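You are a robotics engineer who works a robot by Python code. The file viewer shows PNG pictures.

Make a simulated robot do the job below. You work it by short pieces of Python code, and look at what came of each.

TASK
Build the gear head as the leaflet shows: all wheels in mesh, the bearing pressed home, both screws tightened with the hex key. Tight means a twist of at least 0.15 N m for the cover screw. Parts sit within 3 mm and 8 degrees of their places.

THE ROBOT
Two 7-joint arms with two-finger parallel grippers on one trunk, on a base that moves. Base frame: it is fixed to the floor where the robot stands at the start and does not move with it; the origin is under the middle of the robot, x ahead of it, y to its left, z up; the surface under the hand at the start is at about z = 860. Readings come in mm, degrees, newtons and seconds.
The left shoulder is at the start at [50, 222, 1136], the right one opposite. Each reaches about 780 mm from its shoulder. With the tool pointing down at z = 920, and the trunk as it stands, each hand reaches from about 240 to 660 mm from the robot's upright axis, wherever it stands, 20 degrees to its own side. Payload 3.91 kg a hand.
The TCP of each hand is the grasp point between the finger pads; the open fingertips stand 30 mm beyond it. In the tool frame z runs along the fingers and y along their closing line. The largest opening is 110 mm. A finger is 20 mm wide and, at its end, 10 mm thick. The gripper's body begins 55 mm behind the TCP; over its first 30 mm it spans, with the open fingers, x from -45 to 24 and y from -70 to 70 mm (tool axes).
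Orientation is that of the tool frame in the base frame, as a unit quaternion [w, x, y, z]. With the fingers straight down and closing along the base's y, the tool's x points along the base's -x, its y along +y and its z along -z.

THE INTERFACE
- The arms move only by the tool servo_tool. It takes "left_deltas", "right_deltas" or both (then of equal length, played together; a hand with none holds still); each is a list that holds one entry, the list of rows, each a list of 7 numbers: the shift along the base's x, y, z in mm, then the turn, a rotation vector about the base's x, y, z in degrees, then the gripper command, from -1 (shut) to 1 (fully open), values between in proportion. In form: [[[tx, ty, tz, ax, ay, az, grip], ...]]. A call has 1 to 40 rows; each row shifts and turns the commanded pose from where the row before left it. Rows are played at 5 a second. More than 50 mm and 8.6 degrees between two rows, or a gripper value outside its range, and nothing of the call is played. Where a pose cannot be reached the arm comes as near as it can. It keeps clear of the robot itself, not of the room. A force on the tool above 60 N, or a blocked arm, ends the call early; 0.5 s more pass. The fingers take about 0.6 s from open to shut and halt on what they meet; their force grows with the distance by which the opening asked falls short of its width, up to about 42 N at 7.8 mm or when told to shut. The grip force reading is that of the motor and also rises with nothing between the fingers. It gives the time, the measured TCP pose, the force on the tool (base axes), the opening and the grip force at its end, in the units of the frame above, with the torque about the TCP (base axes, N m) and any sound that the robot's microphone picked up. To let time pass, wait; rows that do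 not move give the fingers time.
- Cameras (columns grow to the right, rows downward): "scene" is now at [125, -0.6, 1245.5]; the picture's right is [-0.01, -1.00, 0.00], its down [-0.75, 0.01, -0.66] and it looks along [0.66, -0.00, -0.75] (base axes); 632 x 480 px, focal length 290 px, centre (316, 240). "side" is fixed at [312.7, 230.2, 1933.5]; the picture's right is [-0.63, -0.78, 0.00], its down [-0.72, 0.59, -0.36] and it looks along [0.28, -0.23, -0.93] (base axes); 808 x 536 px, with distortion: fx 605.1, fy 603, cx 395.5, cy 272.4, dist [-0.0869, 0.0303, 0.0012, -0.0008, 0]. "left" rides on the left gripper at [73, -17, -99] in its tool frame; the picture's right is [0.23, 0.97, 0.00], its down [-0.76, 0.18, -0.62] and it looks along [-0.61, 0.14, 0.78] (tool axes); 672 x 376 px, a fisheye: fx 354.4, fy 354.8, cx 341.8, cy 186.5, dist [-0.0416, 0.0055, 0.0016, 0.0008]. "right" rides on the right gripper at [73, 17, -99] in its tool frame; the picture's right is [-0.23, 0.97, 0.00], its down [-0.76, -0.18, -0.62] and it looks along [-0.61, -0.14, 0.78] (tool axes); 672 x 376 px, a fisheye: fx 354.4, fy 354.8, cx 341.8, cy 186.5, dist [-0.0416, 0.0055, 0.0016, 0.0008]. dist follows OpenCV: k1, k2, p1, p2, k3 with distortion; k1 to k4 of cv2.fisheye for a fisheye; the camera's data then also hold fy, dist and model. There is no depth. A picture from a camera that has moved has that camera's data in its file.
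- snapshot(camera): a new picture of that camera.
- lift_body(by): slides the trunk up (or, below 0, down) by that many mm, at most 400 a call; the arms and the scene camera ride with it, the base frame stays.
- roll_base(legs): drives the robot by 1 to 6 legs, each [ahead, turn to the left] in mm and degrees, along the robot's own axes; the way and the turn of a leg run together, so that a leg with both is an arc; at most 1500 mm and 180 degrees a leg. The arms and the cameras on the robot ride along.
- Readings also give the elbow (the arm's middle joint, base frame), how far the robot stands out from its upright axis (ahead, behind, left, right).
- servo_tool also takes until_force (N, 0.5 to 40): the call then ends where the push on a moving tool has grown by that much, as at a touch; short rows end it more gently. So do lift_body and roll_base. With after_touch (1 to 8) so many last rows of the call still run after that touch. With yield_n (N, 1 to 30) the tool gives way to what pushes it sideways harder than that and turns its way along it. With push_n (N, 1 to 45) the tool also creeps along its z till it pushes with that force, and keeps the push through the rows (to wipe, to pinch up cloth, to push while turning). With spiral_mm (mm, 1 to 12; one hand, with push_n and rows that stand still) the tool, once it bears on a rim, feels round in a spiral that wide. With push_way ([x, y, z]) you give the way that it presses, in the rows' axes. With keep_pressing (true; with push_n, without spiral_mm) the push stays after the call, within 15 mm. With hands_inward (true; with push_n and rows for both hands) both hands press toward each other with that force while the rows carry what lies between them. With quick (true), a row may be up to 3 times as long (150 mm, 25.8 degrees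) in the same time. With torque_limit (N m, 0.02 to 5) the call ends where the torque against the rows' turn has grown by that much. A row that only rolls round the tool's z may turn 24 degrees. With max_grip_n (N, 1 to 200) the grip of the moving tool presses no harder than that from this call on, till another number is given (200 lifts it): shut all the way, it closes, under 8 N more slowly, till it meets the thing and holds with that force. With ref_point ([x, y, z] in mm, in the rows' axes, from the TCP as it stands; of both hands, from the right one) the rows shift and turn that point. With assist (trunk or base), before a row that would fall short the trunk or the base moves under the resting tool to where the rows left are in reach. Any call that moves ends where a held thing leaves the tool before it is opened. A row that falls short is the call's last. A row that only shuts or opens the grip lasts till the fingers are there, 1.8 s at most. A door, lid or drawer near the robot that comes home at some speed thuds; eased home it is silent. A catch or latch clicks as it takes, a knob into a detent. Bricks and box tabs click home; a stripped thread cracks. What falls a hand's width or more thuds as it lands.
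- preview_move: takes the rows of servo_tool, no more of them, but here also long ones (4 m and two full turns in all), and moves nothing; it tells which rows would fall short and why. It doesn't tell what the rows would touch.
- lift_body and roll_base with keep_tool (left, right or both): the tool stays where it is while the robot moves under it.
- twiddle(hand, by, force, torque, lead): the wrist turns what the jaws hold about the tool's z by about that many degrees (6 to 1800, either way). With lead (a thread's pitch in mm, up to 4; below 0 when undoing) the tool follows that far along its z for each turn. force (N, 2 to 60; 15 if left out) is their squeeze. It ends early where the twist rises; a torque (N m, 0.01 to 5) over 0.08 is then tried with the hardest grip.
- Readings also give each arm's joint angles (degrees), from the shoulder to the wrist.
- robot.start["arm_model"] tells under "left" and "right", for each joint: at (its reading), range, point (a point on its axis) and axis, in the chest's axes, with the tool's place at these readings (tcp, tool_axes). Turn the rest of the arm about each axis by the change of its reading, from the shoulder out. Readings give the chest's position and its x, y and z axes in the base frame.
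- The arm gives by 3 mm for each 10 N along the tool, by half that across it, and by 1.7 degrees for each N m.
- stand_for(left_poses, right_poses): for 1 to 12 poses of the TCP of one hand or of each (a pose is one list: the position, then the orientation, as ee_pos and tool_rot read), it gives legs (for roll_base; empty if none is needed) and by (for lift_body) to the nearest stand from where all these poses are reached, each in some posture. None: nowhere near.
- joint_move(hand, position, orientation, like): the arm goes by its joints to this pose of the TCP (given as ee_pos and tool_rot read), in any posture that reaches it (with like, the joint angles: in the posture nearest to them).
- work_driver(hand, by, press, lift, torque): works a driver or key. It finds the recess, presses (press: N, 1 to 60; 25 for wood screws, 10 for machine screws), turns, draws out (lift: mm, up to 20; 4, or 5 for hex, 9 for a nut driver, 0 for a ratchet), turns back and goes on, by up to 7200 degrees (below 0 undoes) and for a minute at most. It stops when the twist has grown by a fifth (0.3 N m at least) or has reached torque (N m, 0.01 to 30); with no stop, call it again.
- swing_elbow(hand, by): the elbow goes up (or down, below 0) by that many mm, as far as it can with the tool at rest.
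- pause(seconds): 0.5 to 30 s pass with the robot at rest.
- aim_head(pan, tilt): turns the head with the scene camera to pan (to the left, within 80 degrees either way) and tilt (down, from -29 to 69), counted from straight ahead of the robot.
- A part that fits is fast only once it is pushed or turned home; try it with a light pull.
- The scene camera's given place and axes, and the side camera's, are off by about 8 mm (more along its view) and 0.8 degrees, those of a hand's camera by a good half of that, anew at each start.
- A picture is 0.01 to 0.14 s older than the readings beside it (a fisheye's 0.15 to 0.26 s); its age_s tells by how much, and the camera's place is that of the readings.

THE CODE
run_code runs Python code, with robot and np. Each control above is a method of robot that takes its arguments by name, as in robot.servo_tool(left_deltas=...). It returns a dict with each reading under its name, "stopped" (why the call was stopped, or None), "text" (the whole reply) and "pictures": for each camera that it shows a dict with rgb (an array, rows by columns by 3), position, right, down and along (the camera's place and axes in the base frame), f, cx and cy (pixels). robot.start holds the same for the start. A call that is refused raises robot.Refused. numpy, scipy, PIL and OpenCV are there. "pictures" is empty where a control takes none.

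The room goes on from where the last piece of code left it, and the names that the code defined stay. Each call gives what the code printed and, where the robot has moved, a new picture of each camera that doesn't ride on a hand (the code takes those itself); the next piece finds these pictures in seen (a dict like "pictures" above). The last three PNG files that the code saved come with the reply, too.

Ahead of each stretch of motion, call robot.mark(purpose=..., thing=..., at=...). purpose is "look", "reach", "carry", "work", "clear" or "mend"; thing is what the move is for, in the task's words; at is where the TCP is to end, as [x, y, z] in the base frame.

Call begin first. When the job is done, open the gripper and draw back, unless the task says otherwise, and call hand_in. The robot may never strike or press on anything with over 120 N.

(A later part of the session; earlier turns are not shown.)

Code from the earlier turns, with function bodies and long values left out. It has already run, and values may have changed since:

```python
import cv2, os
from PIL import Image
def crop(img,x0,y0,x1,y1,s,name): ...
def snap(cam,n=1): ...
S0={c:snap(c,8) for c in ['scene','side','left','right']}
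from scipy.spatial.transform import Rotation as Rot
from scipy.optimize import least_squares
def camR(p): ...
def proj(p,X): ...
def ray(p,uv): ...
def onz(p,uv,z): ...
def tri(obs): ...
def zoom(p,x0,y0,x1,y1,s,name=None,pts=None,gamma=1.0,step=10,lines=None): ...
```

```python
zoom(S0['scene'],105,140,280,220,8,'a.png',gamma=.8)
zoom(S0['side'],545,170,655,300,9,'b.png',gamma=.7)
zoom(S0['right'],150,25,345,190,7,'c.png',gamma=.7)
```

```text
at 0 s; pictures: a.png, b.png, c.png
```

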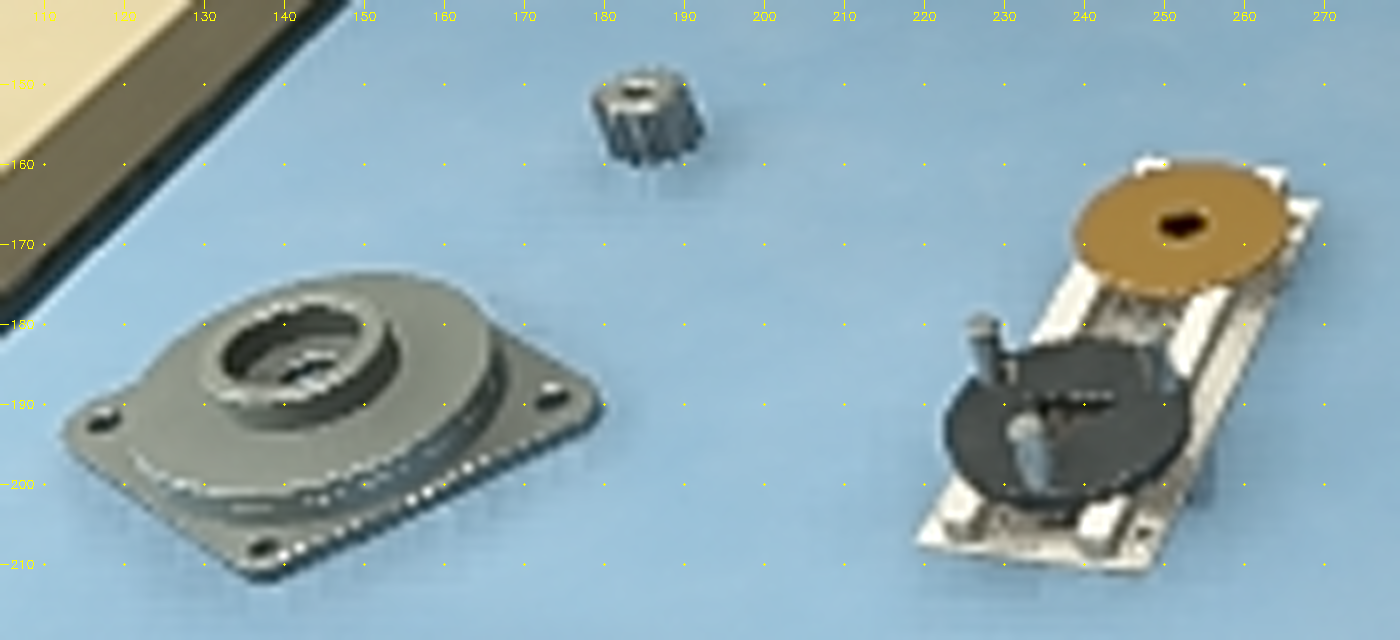

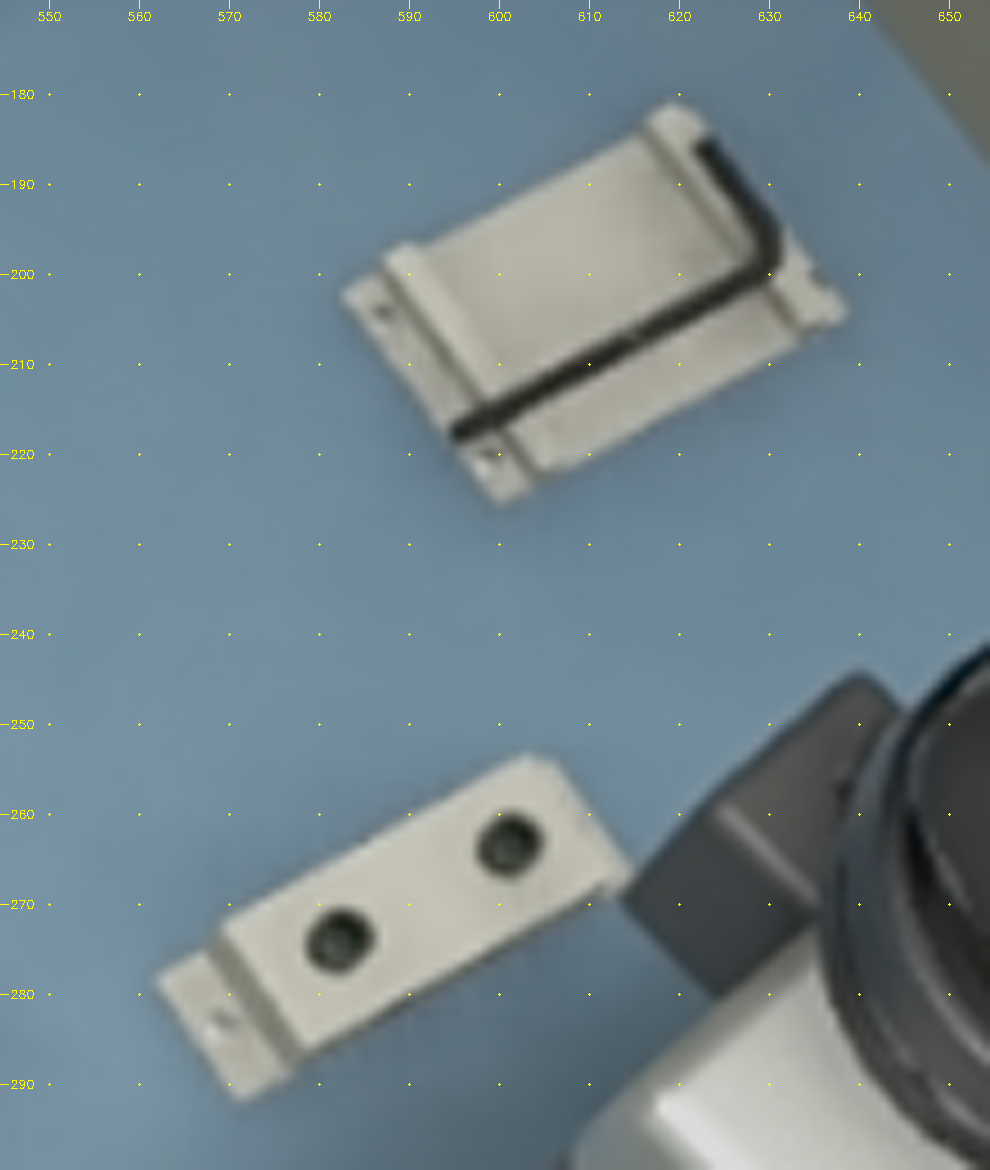

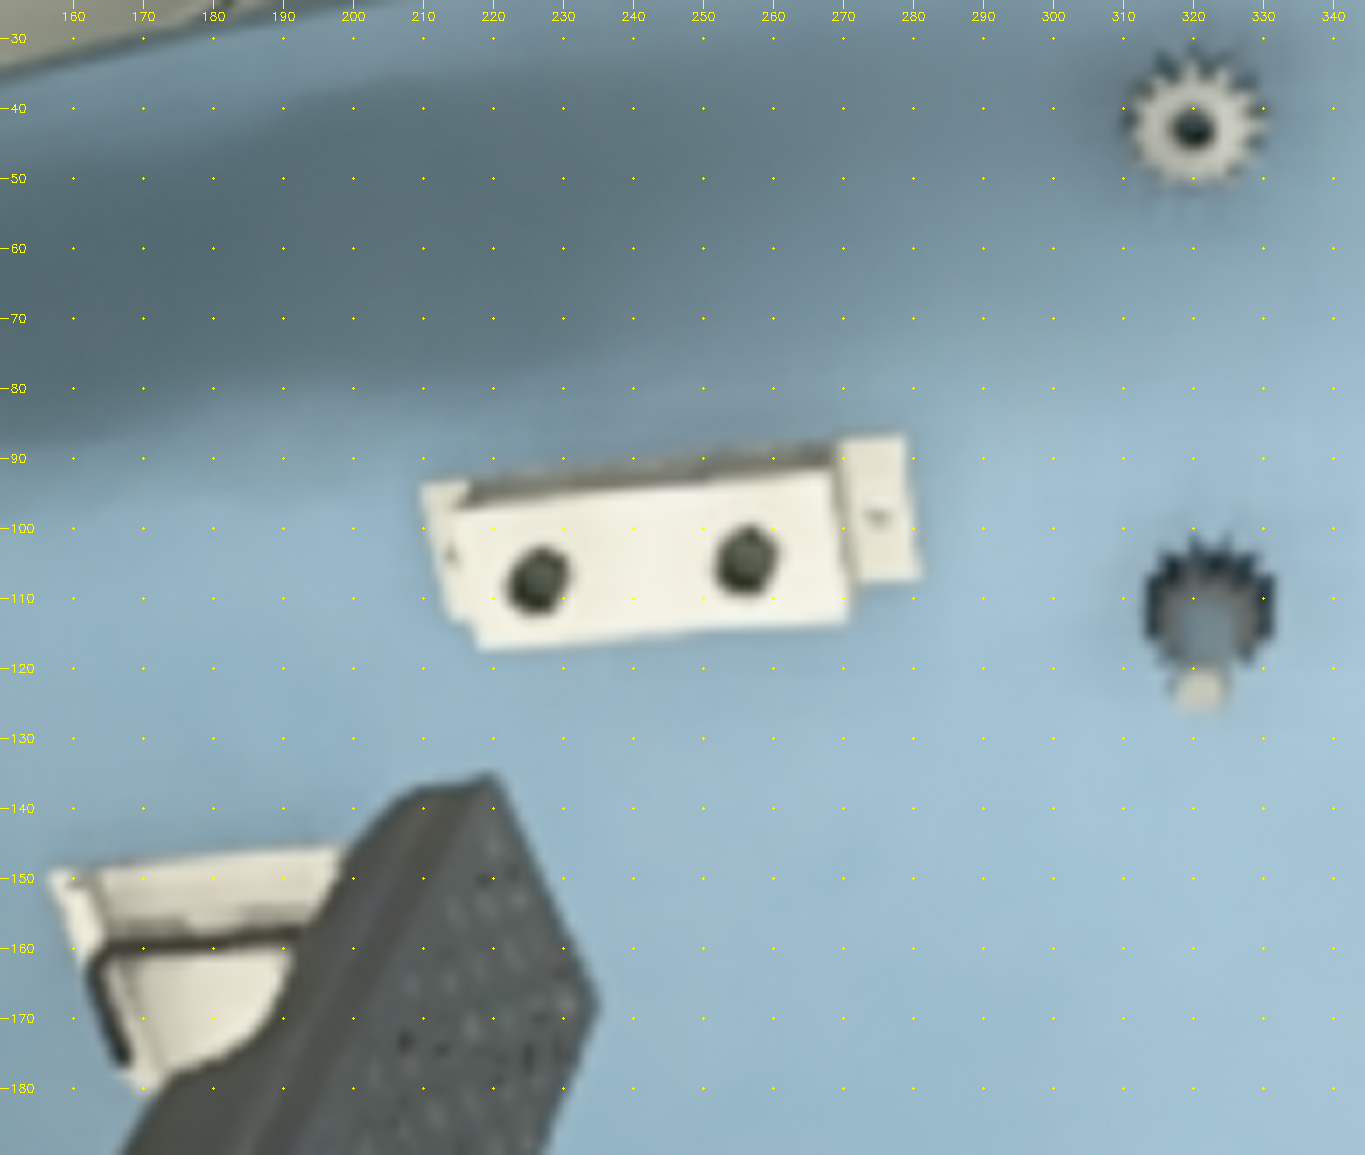

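```python
zoom(S0['scene'],410,200,610,310,7,'a.png',gamma=.6)
a=zoom(S0['right'],585,100,650,165,10,None,gamma=.7); b=zoom(S0['left'],0,0,75,65,10,None,gamma=.7)
Image.fromarray(np.hstack([a,b])).save('b.png')
a=zoom(S0['side'],315,195,405,265,9,None,gamma=.7); b=zoom(S0['scene'],290,110,350,180,9,None,gamma=.7)
Image.fromarray(np.hstack([a,b])).save('c.png')
```

```text
at 0 s; pictures: a.png, b.png, c.png
```

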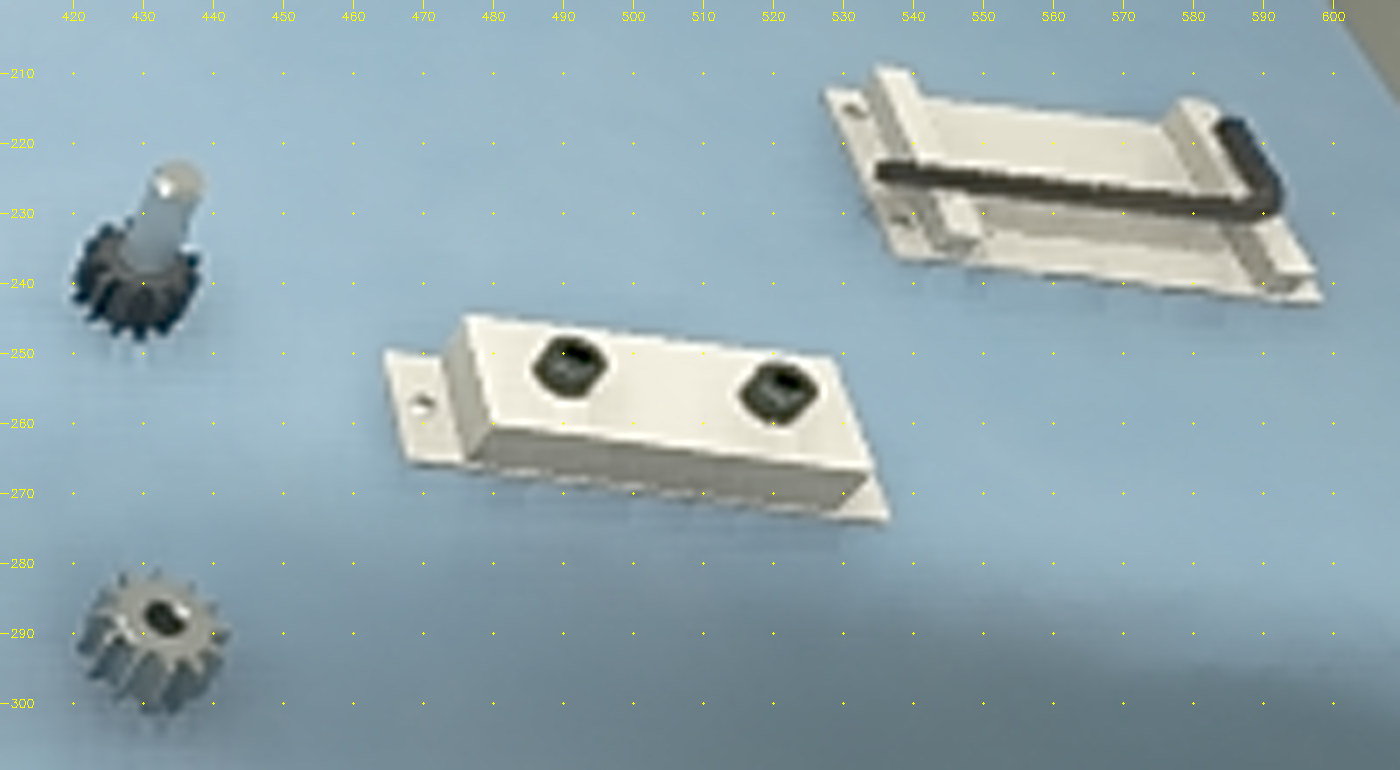

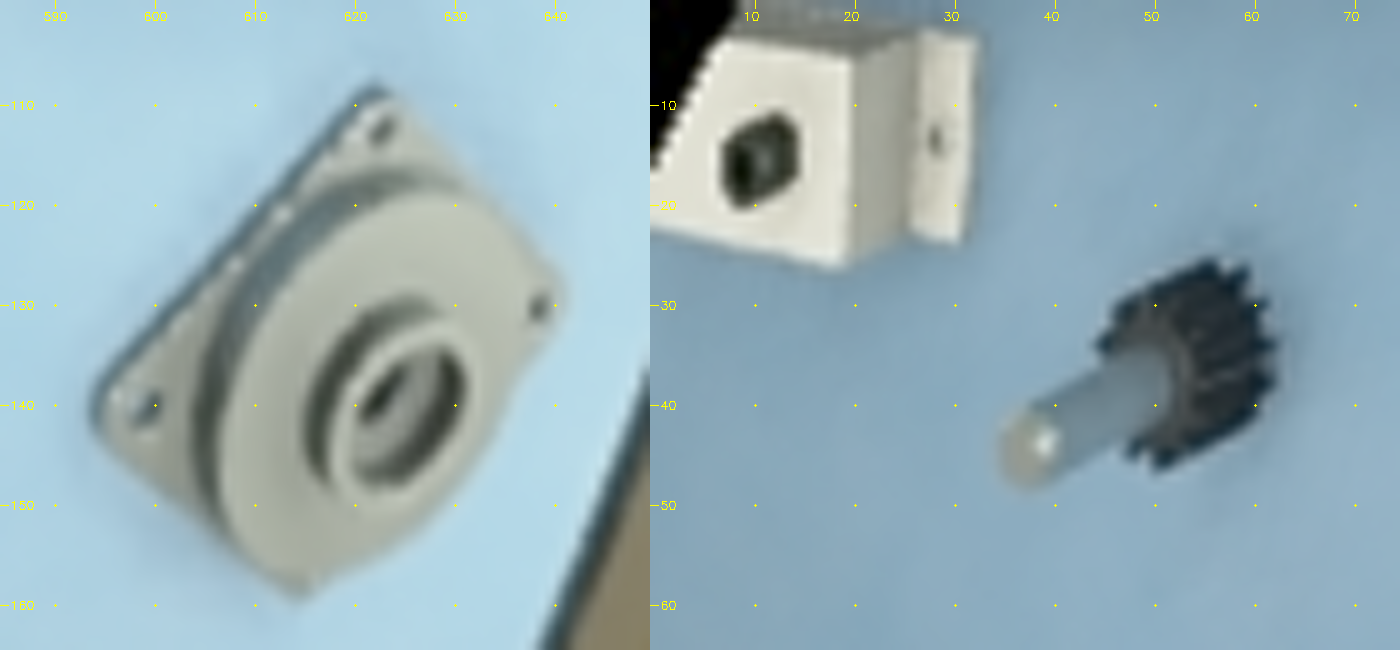

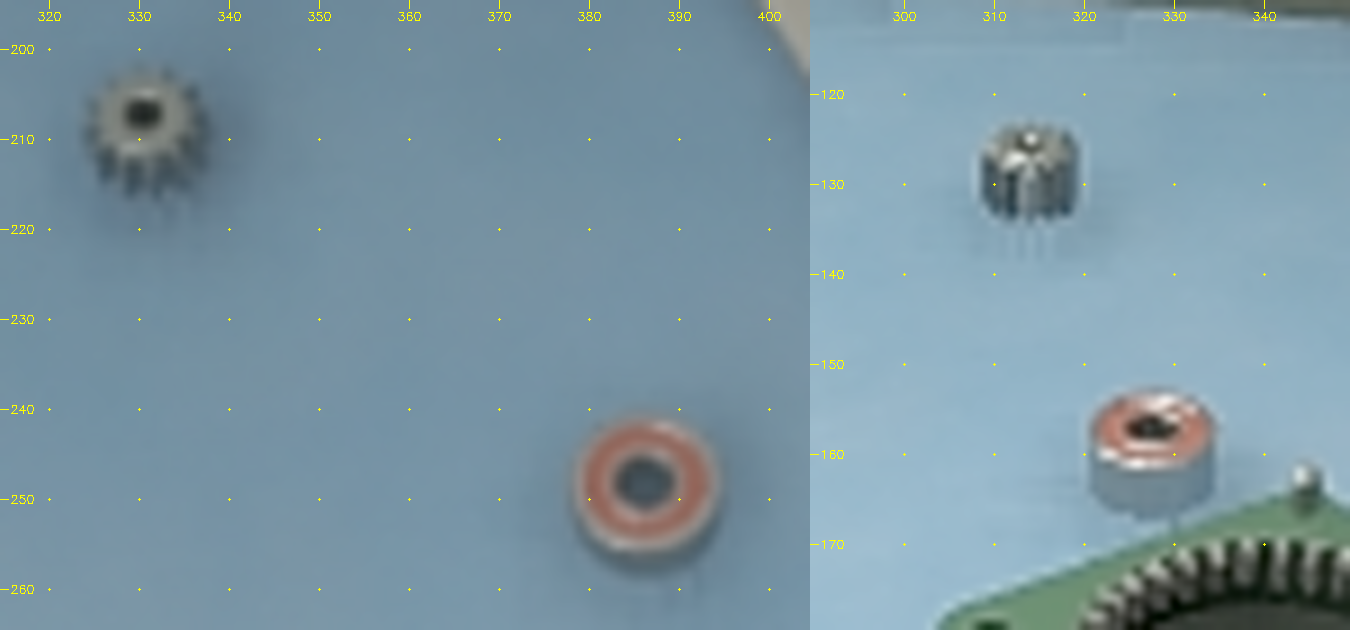

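```python
PICS={}; OBS={}
for c in S0: S0[c]['cam']=c; PICS[c+'0']=S0[c]
def add(pic,x0,y0,s,**kw):
    for k,(X,Y) in kw.items(): OBS[(pic,k)]=np.array([x0+(X+.5)/s-.5,y0+(Y+.5)/s-.5])
add('side0',380,230,7,hR=(688,363),hL=(309,567),dF=(401,289),dN=(608,621),tR=(534,456),tF=(459,456),tN=(498,521),bNR=(837,589),bNL=(354,855),bFR=(606,230),sun=(1113,362),pN=(1293,733))
add('left0',60,20,8,hR=(150,664),dN=(408,474),dF=(394,1057),tR=(403,706),tN=(503,670),tF=(487,789),bNR=(286,164),bNL=(1055,378))
add('right0',365,85,10,hR=(362,762),hL=(1129,744),dN=(817,468),dF=(733,1073),tR=(660,711),tN=(792,648),tF=(777,771),bNR=(192,186),bFR=(178,866))
add('scene0',280,145,11,hL=(331,390),hR=(1038,465),dF=(716,195),dN=(638,595),tR=(750,494),tF=(650,437),tN=(630,527),bNL=(160,893),bNR=(1085,1007),brg=(528,137))
add('side0',215,285,7,pL=(156,404),wash=(801,202),cN=(988,537),cL=(841,465),cR=(979,378),vR=(468,757),vL=(125,1054),vN=(423,1055),trNR=(1108,549),trNL=(912,661),trFR=(845,70))
add('left0',225,100,6,pL=(804,855),wash=(190,559),cN=(305,235),cR=(172,350),cL=(368,398),vR=(899,449),vL=(1348,514),vN=(1196,299),trNR=(226,67),trNL=(490,157))
add('scene0',105,140,8,pL=(636,93),wash=(1181,225),cN=(1026,428),cL=(982,323),vR=(551,398),vL=(102,420),vN=(263,547),trNL=(917,542),trNR=(1149,573),trFR=(1322,201))
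add('side0',545,170,9,s1=(341,940),s2=(511,844),kL=(452,434),kS=(703,143),btNL=(303,1053),btFL=(221,922),bbFL=(156,978),bbNL=(243,1103),kbFL=(342,292),kbNL=(500,504))
add('right0',150,25,7,pN=(1193,129),sun=(1199,690),s1=(744,568),s2=(536,588),btNL=(830,471),btFL=(849,622),btNR=(453,511),btFR=(478,650),bbNL=(905,435),bbFL=(922,578),kS=(124,1064),kbNR=(48,873))
add('scene0',410,200,7,sun=(179,182),pN=(165,617),s1=(573,358),s2=(783,384),btFL=(465,315),btNL=(492,425),btNR=(871,470),btFR=(833,358),bbFL=(384,351),bbNL=(408,461),kL=(878,171),kS=(1228,123),kbFL=(822,89),kbNL=(897,258),kbNR=(1323,301))
add('right0',585,100,10,vR=(145,408),vN=(381,130),vL=(540,306))
add('left0',0,0,10,sun=(382,450),s1=(95,172),btNL=(205,55),btFL=(195,268),bbNL=(328,38),bbFL=(312,243))
add('side0',315,195,9,pF=(143,113),brg=(644,481))
add('scene0',290,110,9,pF=(220,145))
CAMS=['scene','side','left','right']
CAL={c:np.zeros(6) for c in CAMS}
def corr(p,cal=None):
    e=CAL[p['cam']] if cal is None else cal
    R=camR(p); R2=R@Rot.from_rotvec(np.radians(e[3:])).as_matrix()
    q=dict(p); q['position']=p['position']+R@e[:3]; q['right'],q['down'],q['along']=R2.T
    return q
PT={}
EXTRA=[]
def BA(verbose=True):
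    names=sorted({k for (_,k) in OBS if sum(1 for (_,j) in OBS if j==k)>=2})
    for n in names:
        if n not in PT: PT[n]=tri([(corr(PICS[p]),uv) for (p,k),uv in OBS.items() if k==n])[0]
    idx={n:i for i,n in enumerate(names)}
    by={}
    for (p,k),uv in OBS.items():
        if k in idx: by.setdefault(p,[]).append((idx[k],uv,k))
    x0=np.concatenate([CAL[c] for c in CAMS]+[PT[n] for n in names])
    def res(x,show=False):
        cal={c:x[6*i:6*i+6] for i,c in enumerate(CAMS)}; X=x[24:].reshape(-1,3); r=[]
        for p,L in by.items():
            q=corr(PICS[p],cal[PICS[p]['cam']])
            e=proj(q,X[[l[0] for l in L]])-np.array([l[1] for l in L]); r.append(e.ravel()/PICS[p].get('sig',.35))
            if show: print(p,'rms %.2f'%np.sqrt((e**2).mean()),[(l[2],ee.round(1)) for l,ee in zip(L,e) if np.abs(ee).max()>.9])
        for c in CAMS:
            s=np.array([5,5,8,.5,.5,.5])*(1 if c in('scene','side') else .55); r.append(cal[c]/s)
        D={n:X[i] for n,i in idx.items()}
        for f in EXTRA: r.append(np.ravel(f(D,cal)))
        return np.concatenate(r)
    s=least_squares(res,x0,loss='soft_l1',f_scale=2)
    for i,c in enumerate(CAMS): CAL[c]=s.x[6*i:6*i+6]
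    for n in names: PT[n]=s.x[24+3*idx[n]:27+3*idx[n]]
    sd=np.sqrt(np.diag(np.linalg.inv(s.jac.T@s.jac)))
    if verbose:
        res(s.x,True)
        for i,c in enumerate(CAMS): print(c,CAL[c],sd[6*i:6*i+6])
    return {n:sd[24+3*idx[n]:27+3*idx[n]] for n in names}
def lev(D,cal):
    r=[]
    for g in [['pL','pN','pF'],['hL','hR'],['dF','dN'],['bNL','bNR','bFR'],['vL','vR','vN'],['trNL','trNR','trFR'],['tR','tF','tN']]:
        z=np.array([D[k][2] for k in g]); r+=list((z-z.mean())/.2)
    return np.array(r)
EXTRA=[lev]
sd=BA()
for n in PT: print(n,PT[n],sd[n])
```

```text
side0 rms 0.17 []
left0 rms 0.21 []
right0 rms 0.21 []
scene0 rms 0.18 []
scene [ 3.65  1.19  1.56 -0.54 -0.15  0.12] [2.01 2.68 3.31 0.16 0.17 0.17]
side [-4.03  0.76  2.94 -0.   -0.37  0.17] [3.83 3.81 5.92 0.23 0.21 0.19]
left [-0.32 -2.34  3.38 -0.08 -0.04  0.39] [2.18 2.19 3.55 0.18 0.18 0.18]
right [ 0.69  2.22 -7.91 -0.19  0.31 -0.11] [2.26 2.25 3.39 0.21 0.17 0.17]
bFR [ 563.79 -131.39  874.64] [4.35 2.81 5.3 ]
bNL [475.77  32.79 874.65] [3.66 2.18 5.3 ]
bNR [ 449.82 -110.72  874.65] [3.55 2.57 5.3 ]
bbFL [ 427.17 -252.92  864.95] [3.58 3.53 5.54]
bbNL [ 396.   -247.53  864.08] [3.42 3.49 5.55]
brg [681.17 -32.45 877.58] [5.3  2.61 5.52]
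btFL [ 425.84 -265.63  879.93] [3.57 3.61 5.42]
btFR [ 410.55 -342.92  881.65] [3.69 4.42 5.69]
btNL [ 393.69 -258.92  880.34] [3.4  3.54 5.4 ]
btNR [ 379.37 -335.63  882.1 ] [3.49 4.31 5.64]
cL [578.82 164.72 894.69] [4.39 2.56 5.24]
cN [541.86 147.39 894.62] [4.11 2.44 5.21]
cR [575.31 123.45 894.07] [4.43 2.43 5.47]
dF [568.45 -57.72 940.68] [4.21 2.4  4.78]
dN [470.82 -40.45 940.76] [3.54 2.22 4.77]
hL [529.71   4.68 931.65] [3.94 2.22 4.86]
hR [ 510.16 -103.42  931.67] [3.84 2.52 4.85]
kL [ 474.39 -388.04  876.06] [4.05 4.77 5.63]
kS [ 488.72 -483.41  877.7 ] [4.26 5.67 5.67]
kbFL [ 516.31 -401.15  863.9 ] [4.36 4.95 5.78]
kbNL [ 457.86 -392.44  861.95] [3.99 4.84 5.77]
kbNR [ 438.91 -483.69  866.54] [4.2  6.16 6.12]
pF [817.23  -2.94 878.71] [6.5  2.82 5.38]
pL [707.22 290.72 878.69] [5.54 3.46 5.38]
pN [ 345.75 -174.2   878.73] [3.1  2.91 5.38]
s1 [ 406.47 -279.28  887.98] [3.48 3.71 5.37]
s2 [ 398.42 -322.22  887.97] [3.5  4.09 5.45]
sun [ 446.   -197.5   903.92] [3.57 3.06 5.15]
tF [531.37 -45.55 920.36] [3.97 2.33 4.93]
tN [511.2  -41.42 920.19] [3.83 2.29 4.93]
tR [518.66 -60.67 920.21] [3.88 2.36 4.93]
trFR [673.03  96.26 863.17] [5.2  2.56 5.44]
trNL [535.61 179.86 863.16] [4.1  2.61 5.44]
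trNR [525.87 123.16 863.09] [4.02 2.39 5.44]
vL [579.28 390.97 867.38] [4.55 4.05 5.43]
vN [532.75 332.93 867.3 ] [4.16 3.56 5.42]
vR [585.93 281.25 867.35] [4.53 3.23 5.42]
wash [646.52 128.95 875.45] [4.97 2.55 5.44]
at 0 s; pictures: none, as the robot has not moved
```

```python
def ortho(p,c,z,half,s,gamma=.7,grid=10,circ=(),pts=()):
    # up = +x, left = +y
    q=corr(p); n=int(2*half*s)
    a=(np.arange(n)+.5)/s-half
    Y,X=np.meshgrid(c[1]-a,c[0]-a)
    uv=proj(q,np.stack([X,Y,np.full_like(X,z)],-1)).astype(np.float32)
    im=cv2.remap(p['rgb'],uv[...,0],uv[...,1],cv2.INTER_CUBIC)
    im=(255*(im/255.)**gamma).astype(np.uint8)
    f=lambda x,y:(int(round(((c[1]-y+half)*s-.5)*16)),int(round(((c[0]-x+half)*s-.5)*16)))
    if grid:
        xs=np.arange(np.ceil((c[0]-half)/grid)*grid,c[0]+half,grid); ys=np.arange(np.ceil((c[1]-half)/grid)*grid,c[1]+half,grid)
        for x in xs:
            cv2.putText(im,'%d'%x,(2,f(x,0)[1]//16+4),0,.4,(255,255,0),1)
            for y in ys: cv2.circle(im,f(x,y),16,(255,255,0),-1,cv2.LINE_AA,4)
        for y in ys: cv2.putText(im,'%d'%y,(f(0,y)[0]//16-12,12),0,.4,(255,255,0),1)
    for x,y,r in circ: cv2.circle(im,f(x,y),int(r*s*16),(255,0,0),1,cv2.LINE_AA,4)
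    for x,y in pts: cv2.circle(im,f(x,y),32,(255,0,0),-1,cv2.LINE_AA,4)
    return im
def save(name,*rows):
    rows=[r if isinstance(r,(list,tuple)) else [r] for r in rows]
    R=[]
    for r in rows:
        h=max(i.shape[0] for i in r); R.append(np.hstack([np.pad(i,((0,h-i.shape[0]),(0,0),(0,0))) for i in r]))
    w=max(i.shape[1] for i in R)
    Image.fromarray(np.vstack([np.pad(i,((0,0),(0,w-i.shape[1]),(0,0))) for i in R])).save(name)
H=(PT['hL']+PT['hR'])/2; C=(PT['cL']+PT['cN']+PT['cR'])/3; V=(PT['vL']+PT['vR'])/2
print(H,C,V)
save('a.png',[ortho(S0[k],H,H[2],70,5,circ=[(H[0],H[1],33),(H[0],H[1],39)]) for k in ['side','right']],[ortho(S0[k],H,H[2],70,5,circ=[(H[0],H[1],33),(H[0],H[1],39)]) for k in ['scene','left']])
save('b.png',[ortho(S0[k],[600,140],876,90,3,circ=[(C[0],C[1],30),(*PT['wash'][:2],29)]) for k in ['side','left','scene']],[ortho(S0[k],V,867,90,3) for k in ['side','left','scene']])
save('c.png',[ortho(S0[k],[475,-440],877,65,4) for k in ['side','right','scene']],[ortho(S0[k],[400,-300],886,65,4) for k in ['side','right','scene']])
for k in ['cN','cL','cR']: d=PT[k]-C; print(k,np.hypot(*d[:2]),np.degrees(np.arctan2(d[1],d[0])))
for k in ['tN','tF','tR','hL','hR','dF','dN']: d=PT[k]-H; print(k,np.hypot(*d[:2]),np.degrees(np.arctan2(d[1],d[0])))
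```

```text
[519.93 -49.37 931.66] [565.33 145.19 894.46] [582.6  336.11 867.37]
cN 23.573999384424866 174.64556709748106
cL 23.739623009912705 55.36035566539524
cR 23.912365176704373 -65.33947528999026
tN 11.815126859422353 137.69444706943125
tF 12.062868765590464 18.478826189665014
tR 11.372431707866212 -96.40693715963228
hL 54.92766004715783 79.74691379154551
hR 54.92766004715782 -100.2530862084545
dF 49.23313785254333 -9.758513506157882
dN 49.92111204553699 169.70556726544834
at 0 s; pictures: a.png, b.png, c.png
```

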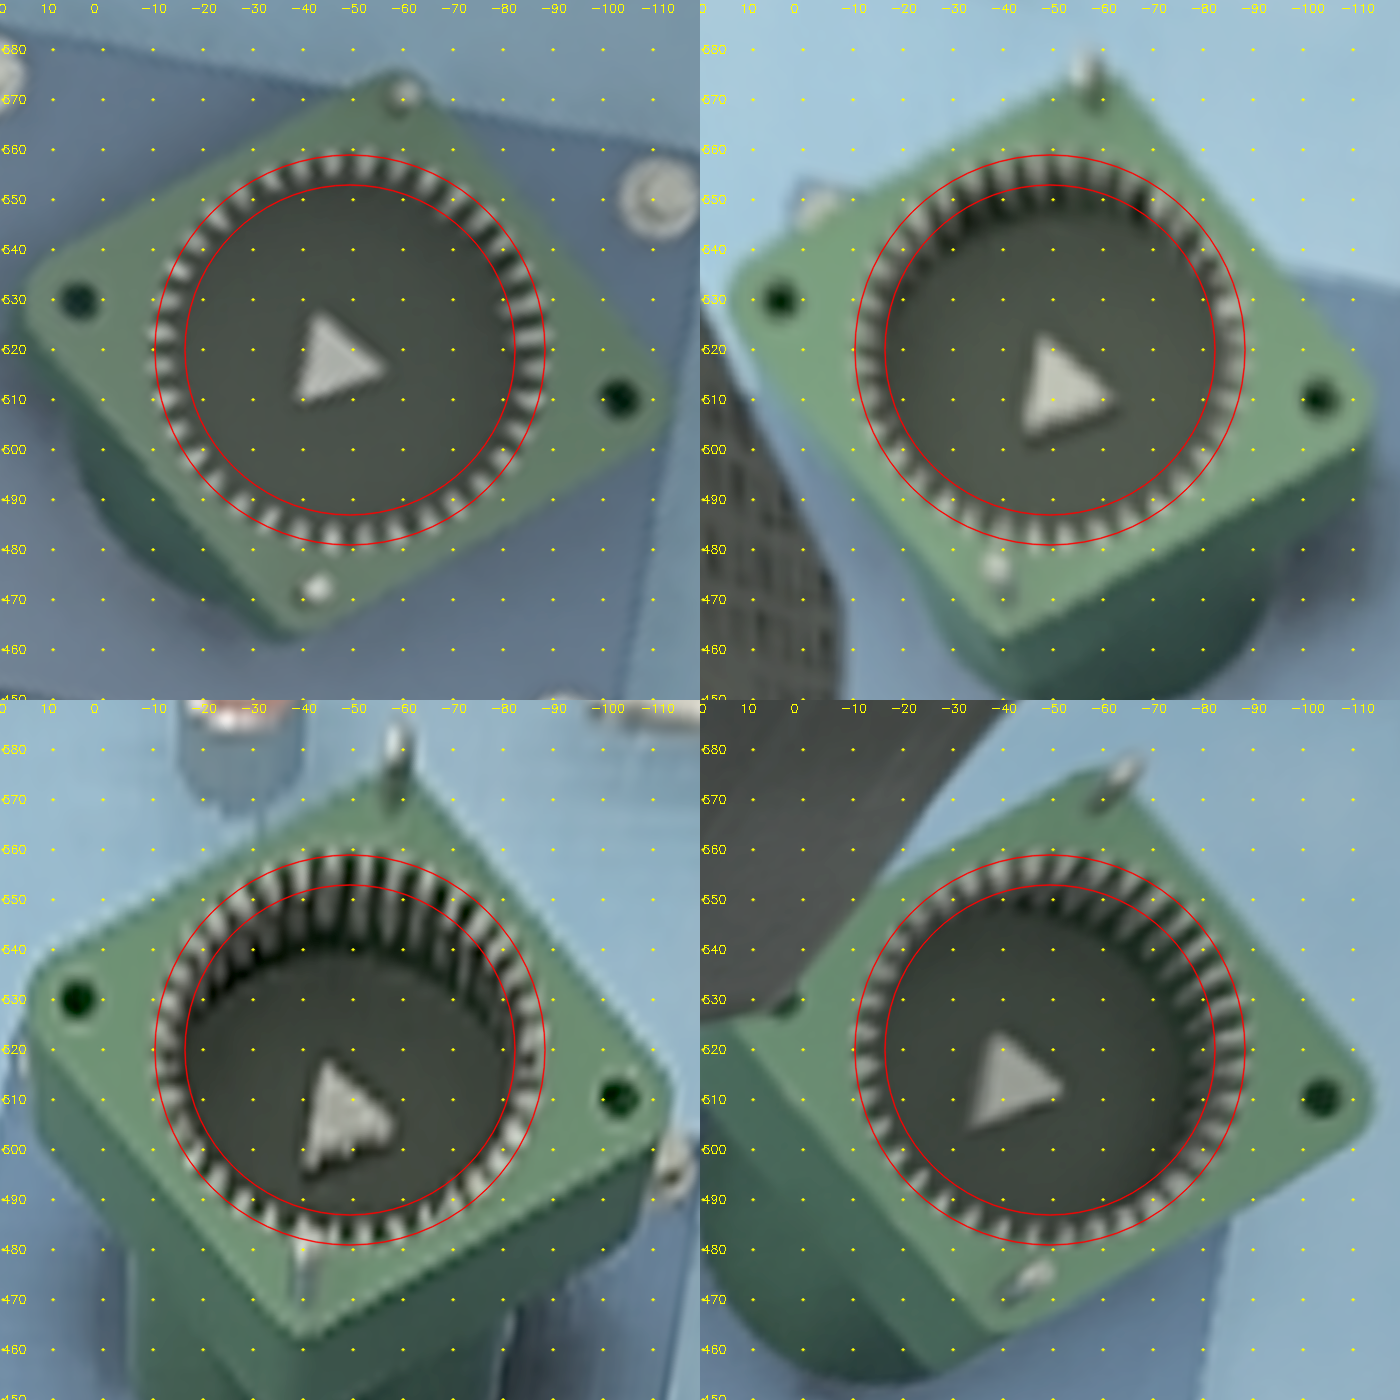

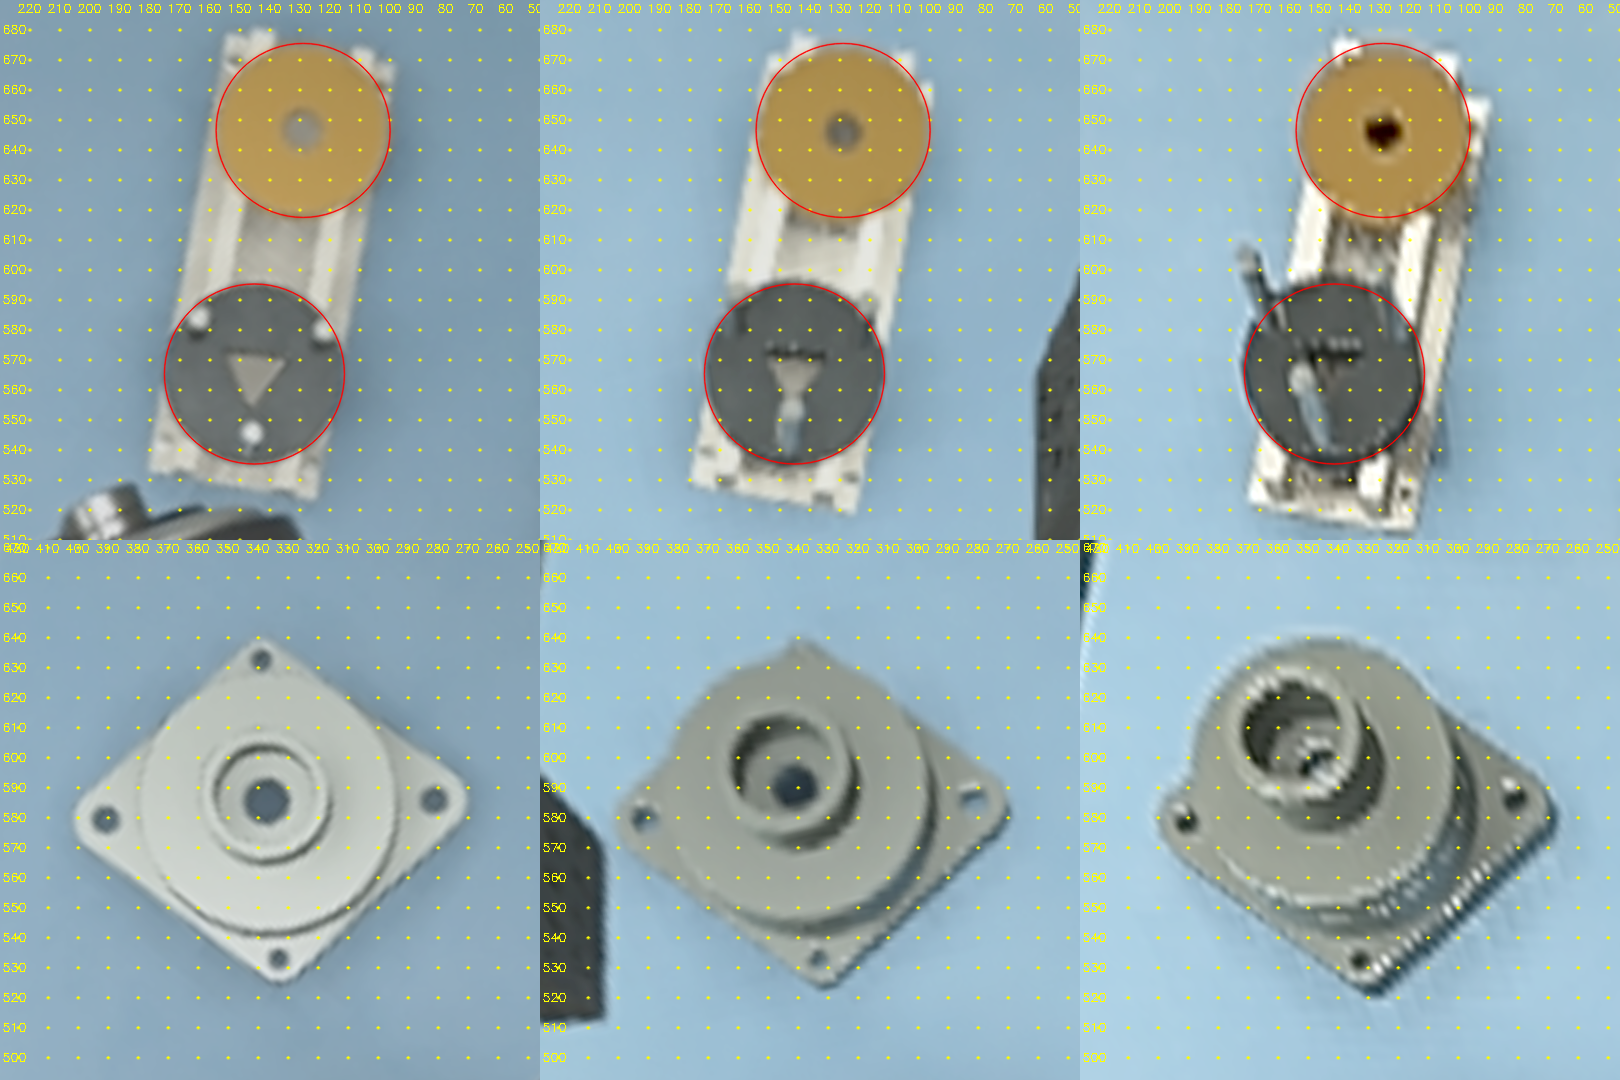

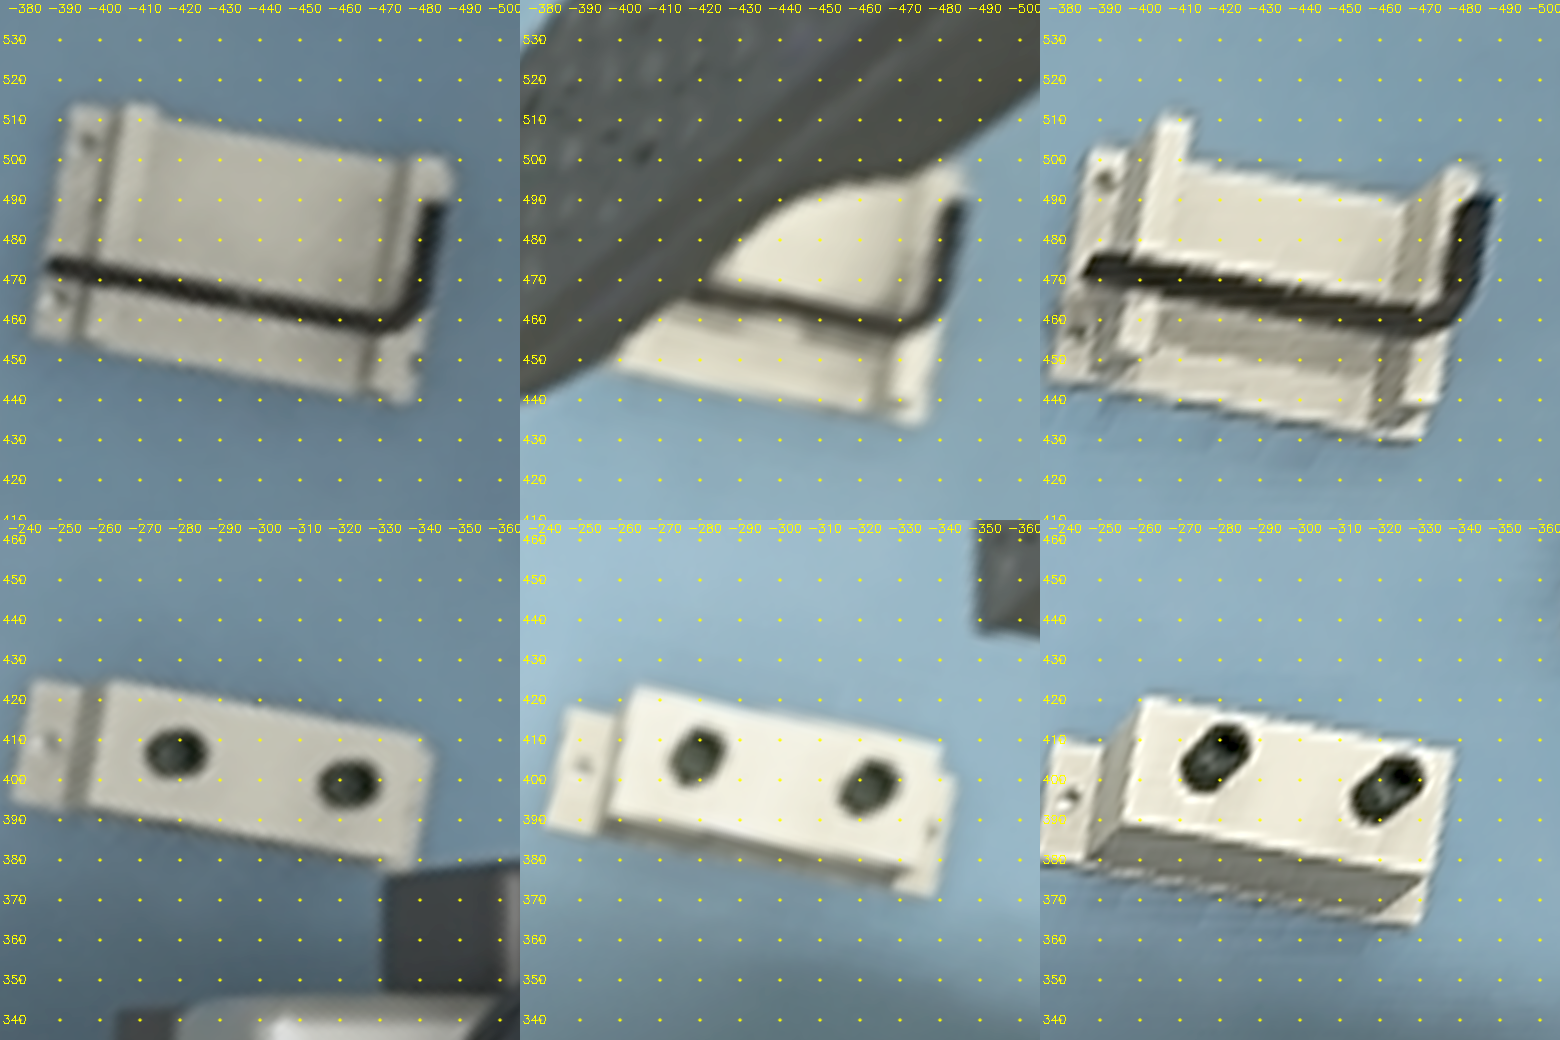

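```python
def tool2w(st,h,X):
    q=st[h+'_tool_rot']; R=Rot.from_quat([q[1],q[2],q[3],q[0]]).as_matrix()
    return np.array(st[h+'_ee_pos'])+np.asarray(X,float)@R.T
st=robot.start
def fing(st,h,p,o=None):
    o=st[h+'_opening']/2 if o is None else o
    return [proj(corr(p),tool2w(st,h,[[10,s*o,0],[10,s*o,30],[-10,s*o,30],[-10,s*o,0]])) for s in (1,-1)]+[proj(corr(p),tool2w(st,h,[[10,s*o,30],[10,s*(o+10),30],[-10,s*(o+10),30],[-10,s*o,30]])) for s in (1,-1)]
save('a.png',[zoom(S0['left'],140,70,240,200,4,gamma=.6,lines=fing(st,'left',S0['left'])),zoom(S0['left'],440,130,540,260,4,gamma=.6,lines=fing(st,'left',S0['left'])),zoom(S0['scene'],100,0,200,130,4,gamma=.6,lines=fing(st,'left',S0['scene']))],
 [zoom(S0['right'],160,110,260,240,4,gamma=.6,lines=fing(st,'right',S0['right'])),zoom(S0['right'],450,60,550,190,4,gamma=.6,lines=fing(st,'right',S0['right'])),zoom(S0['scene'],400,0,500,130,4,gamma=.6,lines=fing(st,'right',S0['scene']))])
zoom(S0['side'],430,150,808,536,3,'b.png',gamma=.6,step=50)
q=corr(S0['scene'])
print('edge',onz(q,[[30,257],[632,350],[190,100],[570,160],[632,237]],860))
print('leaflet',onz(q,[[365,160],[566,176]],860),tri([(q,(626,3)),(corr(S0['side']),(579,-5))]),tri([(q,(566,176)),(corr(S0['side']),(589.5,131.5))]))
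print('wheels',onz(q,[[255,455],[372,455]],100))
D=[0,0,1,0]
print(robot.stand_for(left_poses=[[817,-3,902]+D,[707,291,902]+D,[520,-49,970]+D]))
print(robot.stand_for(left_poses=[[707,291,902]+D,[520,-49,970]+D]))
print(robot.stand_for(left_poses=[[565,145,920]+D,[520,-49,970]+D]))
print(robot.stand_for(right_poses=[[817,-3,902]+D,[520,-49,970]+D]))
```

```text
edge [[ 422.42  471.44  860.  ]
 [ 260.97 -417.82  860.  ]
 [1010.72  367.37  860.  ]
 [ 689.31 -584.35  860.  ]
 [ 456.58 -558.38  860.  ]]
leaflet [[ 694.85 -118.82  860.  ]
 [ 630.58 -541.79  860.  ]] (array([ 759.22, -542.96, 1128.24]), [array([-0.89,  0.24]), array([ 0.6 , -0.19])]) (array([ 622.99, -533.14,  865.74]), [array([-0.28,  0.01]), array([ 0.21, -0.06])])
wheels [[ 210.19  192.65  100.  ]
 [ 207.49 -178.72  100.  ]]
{'stopped': None, 'text': 'legs: [[0.0, -18.4], [237.2, 0.0], [0.0, -11.6]]\nby: -200.0', 'legs': [[0.0, -18.4], [237.2, 0.0], [0.0, -11.6]], 'by': -200.0, 'pictures': {}}
{'stopped': None, 'text': 'legs: [[150.0, 0.0], [0.0, -15.0]]\nby: 0.0', 'legs': [[150.0, 0.0], [0.0, -15.0]], 'by': 0.0, 'pictures': {}}
{'stopped': None, 'text': 'legs: [[0.0, -45.0], [106.1, 0.0], [0.0, 45.0]]\nby: 0.0', 'legs': [[0.0, -45.0], [106.1, 0.0], [0.0, 45.0]], 'by': 0.0, 'pictures': {}}
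{'stopped': None, 'text': 'legs: [[0.0, 18.4], [237.2, 0.0], [0.0, 11.6]]\nby: -200.0', 'legs': [[0.0, 18.4], [237.2, 0.0], [0.0, 11.6]], 'by': -200.0, 'pictures': {}}
at 0 s; pictures: scene, side, a.png, b.png
```

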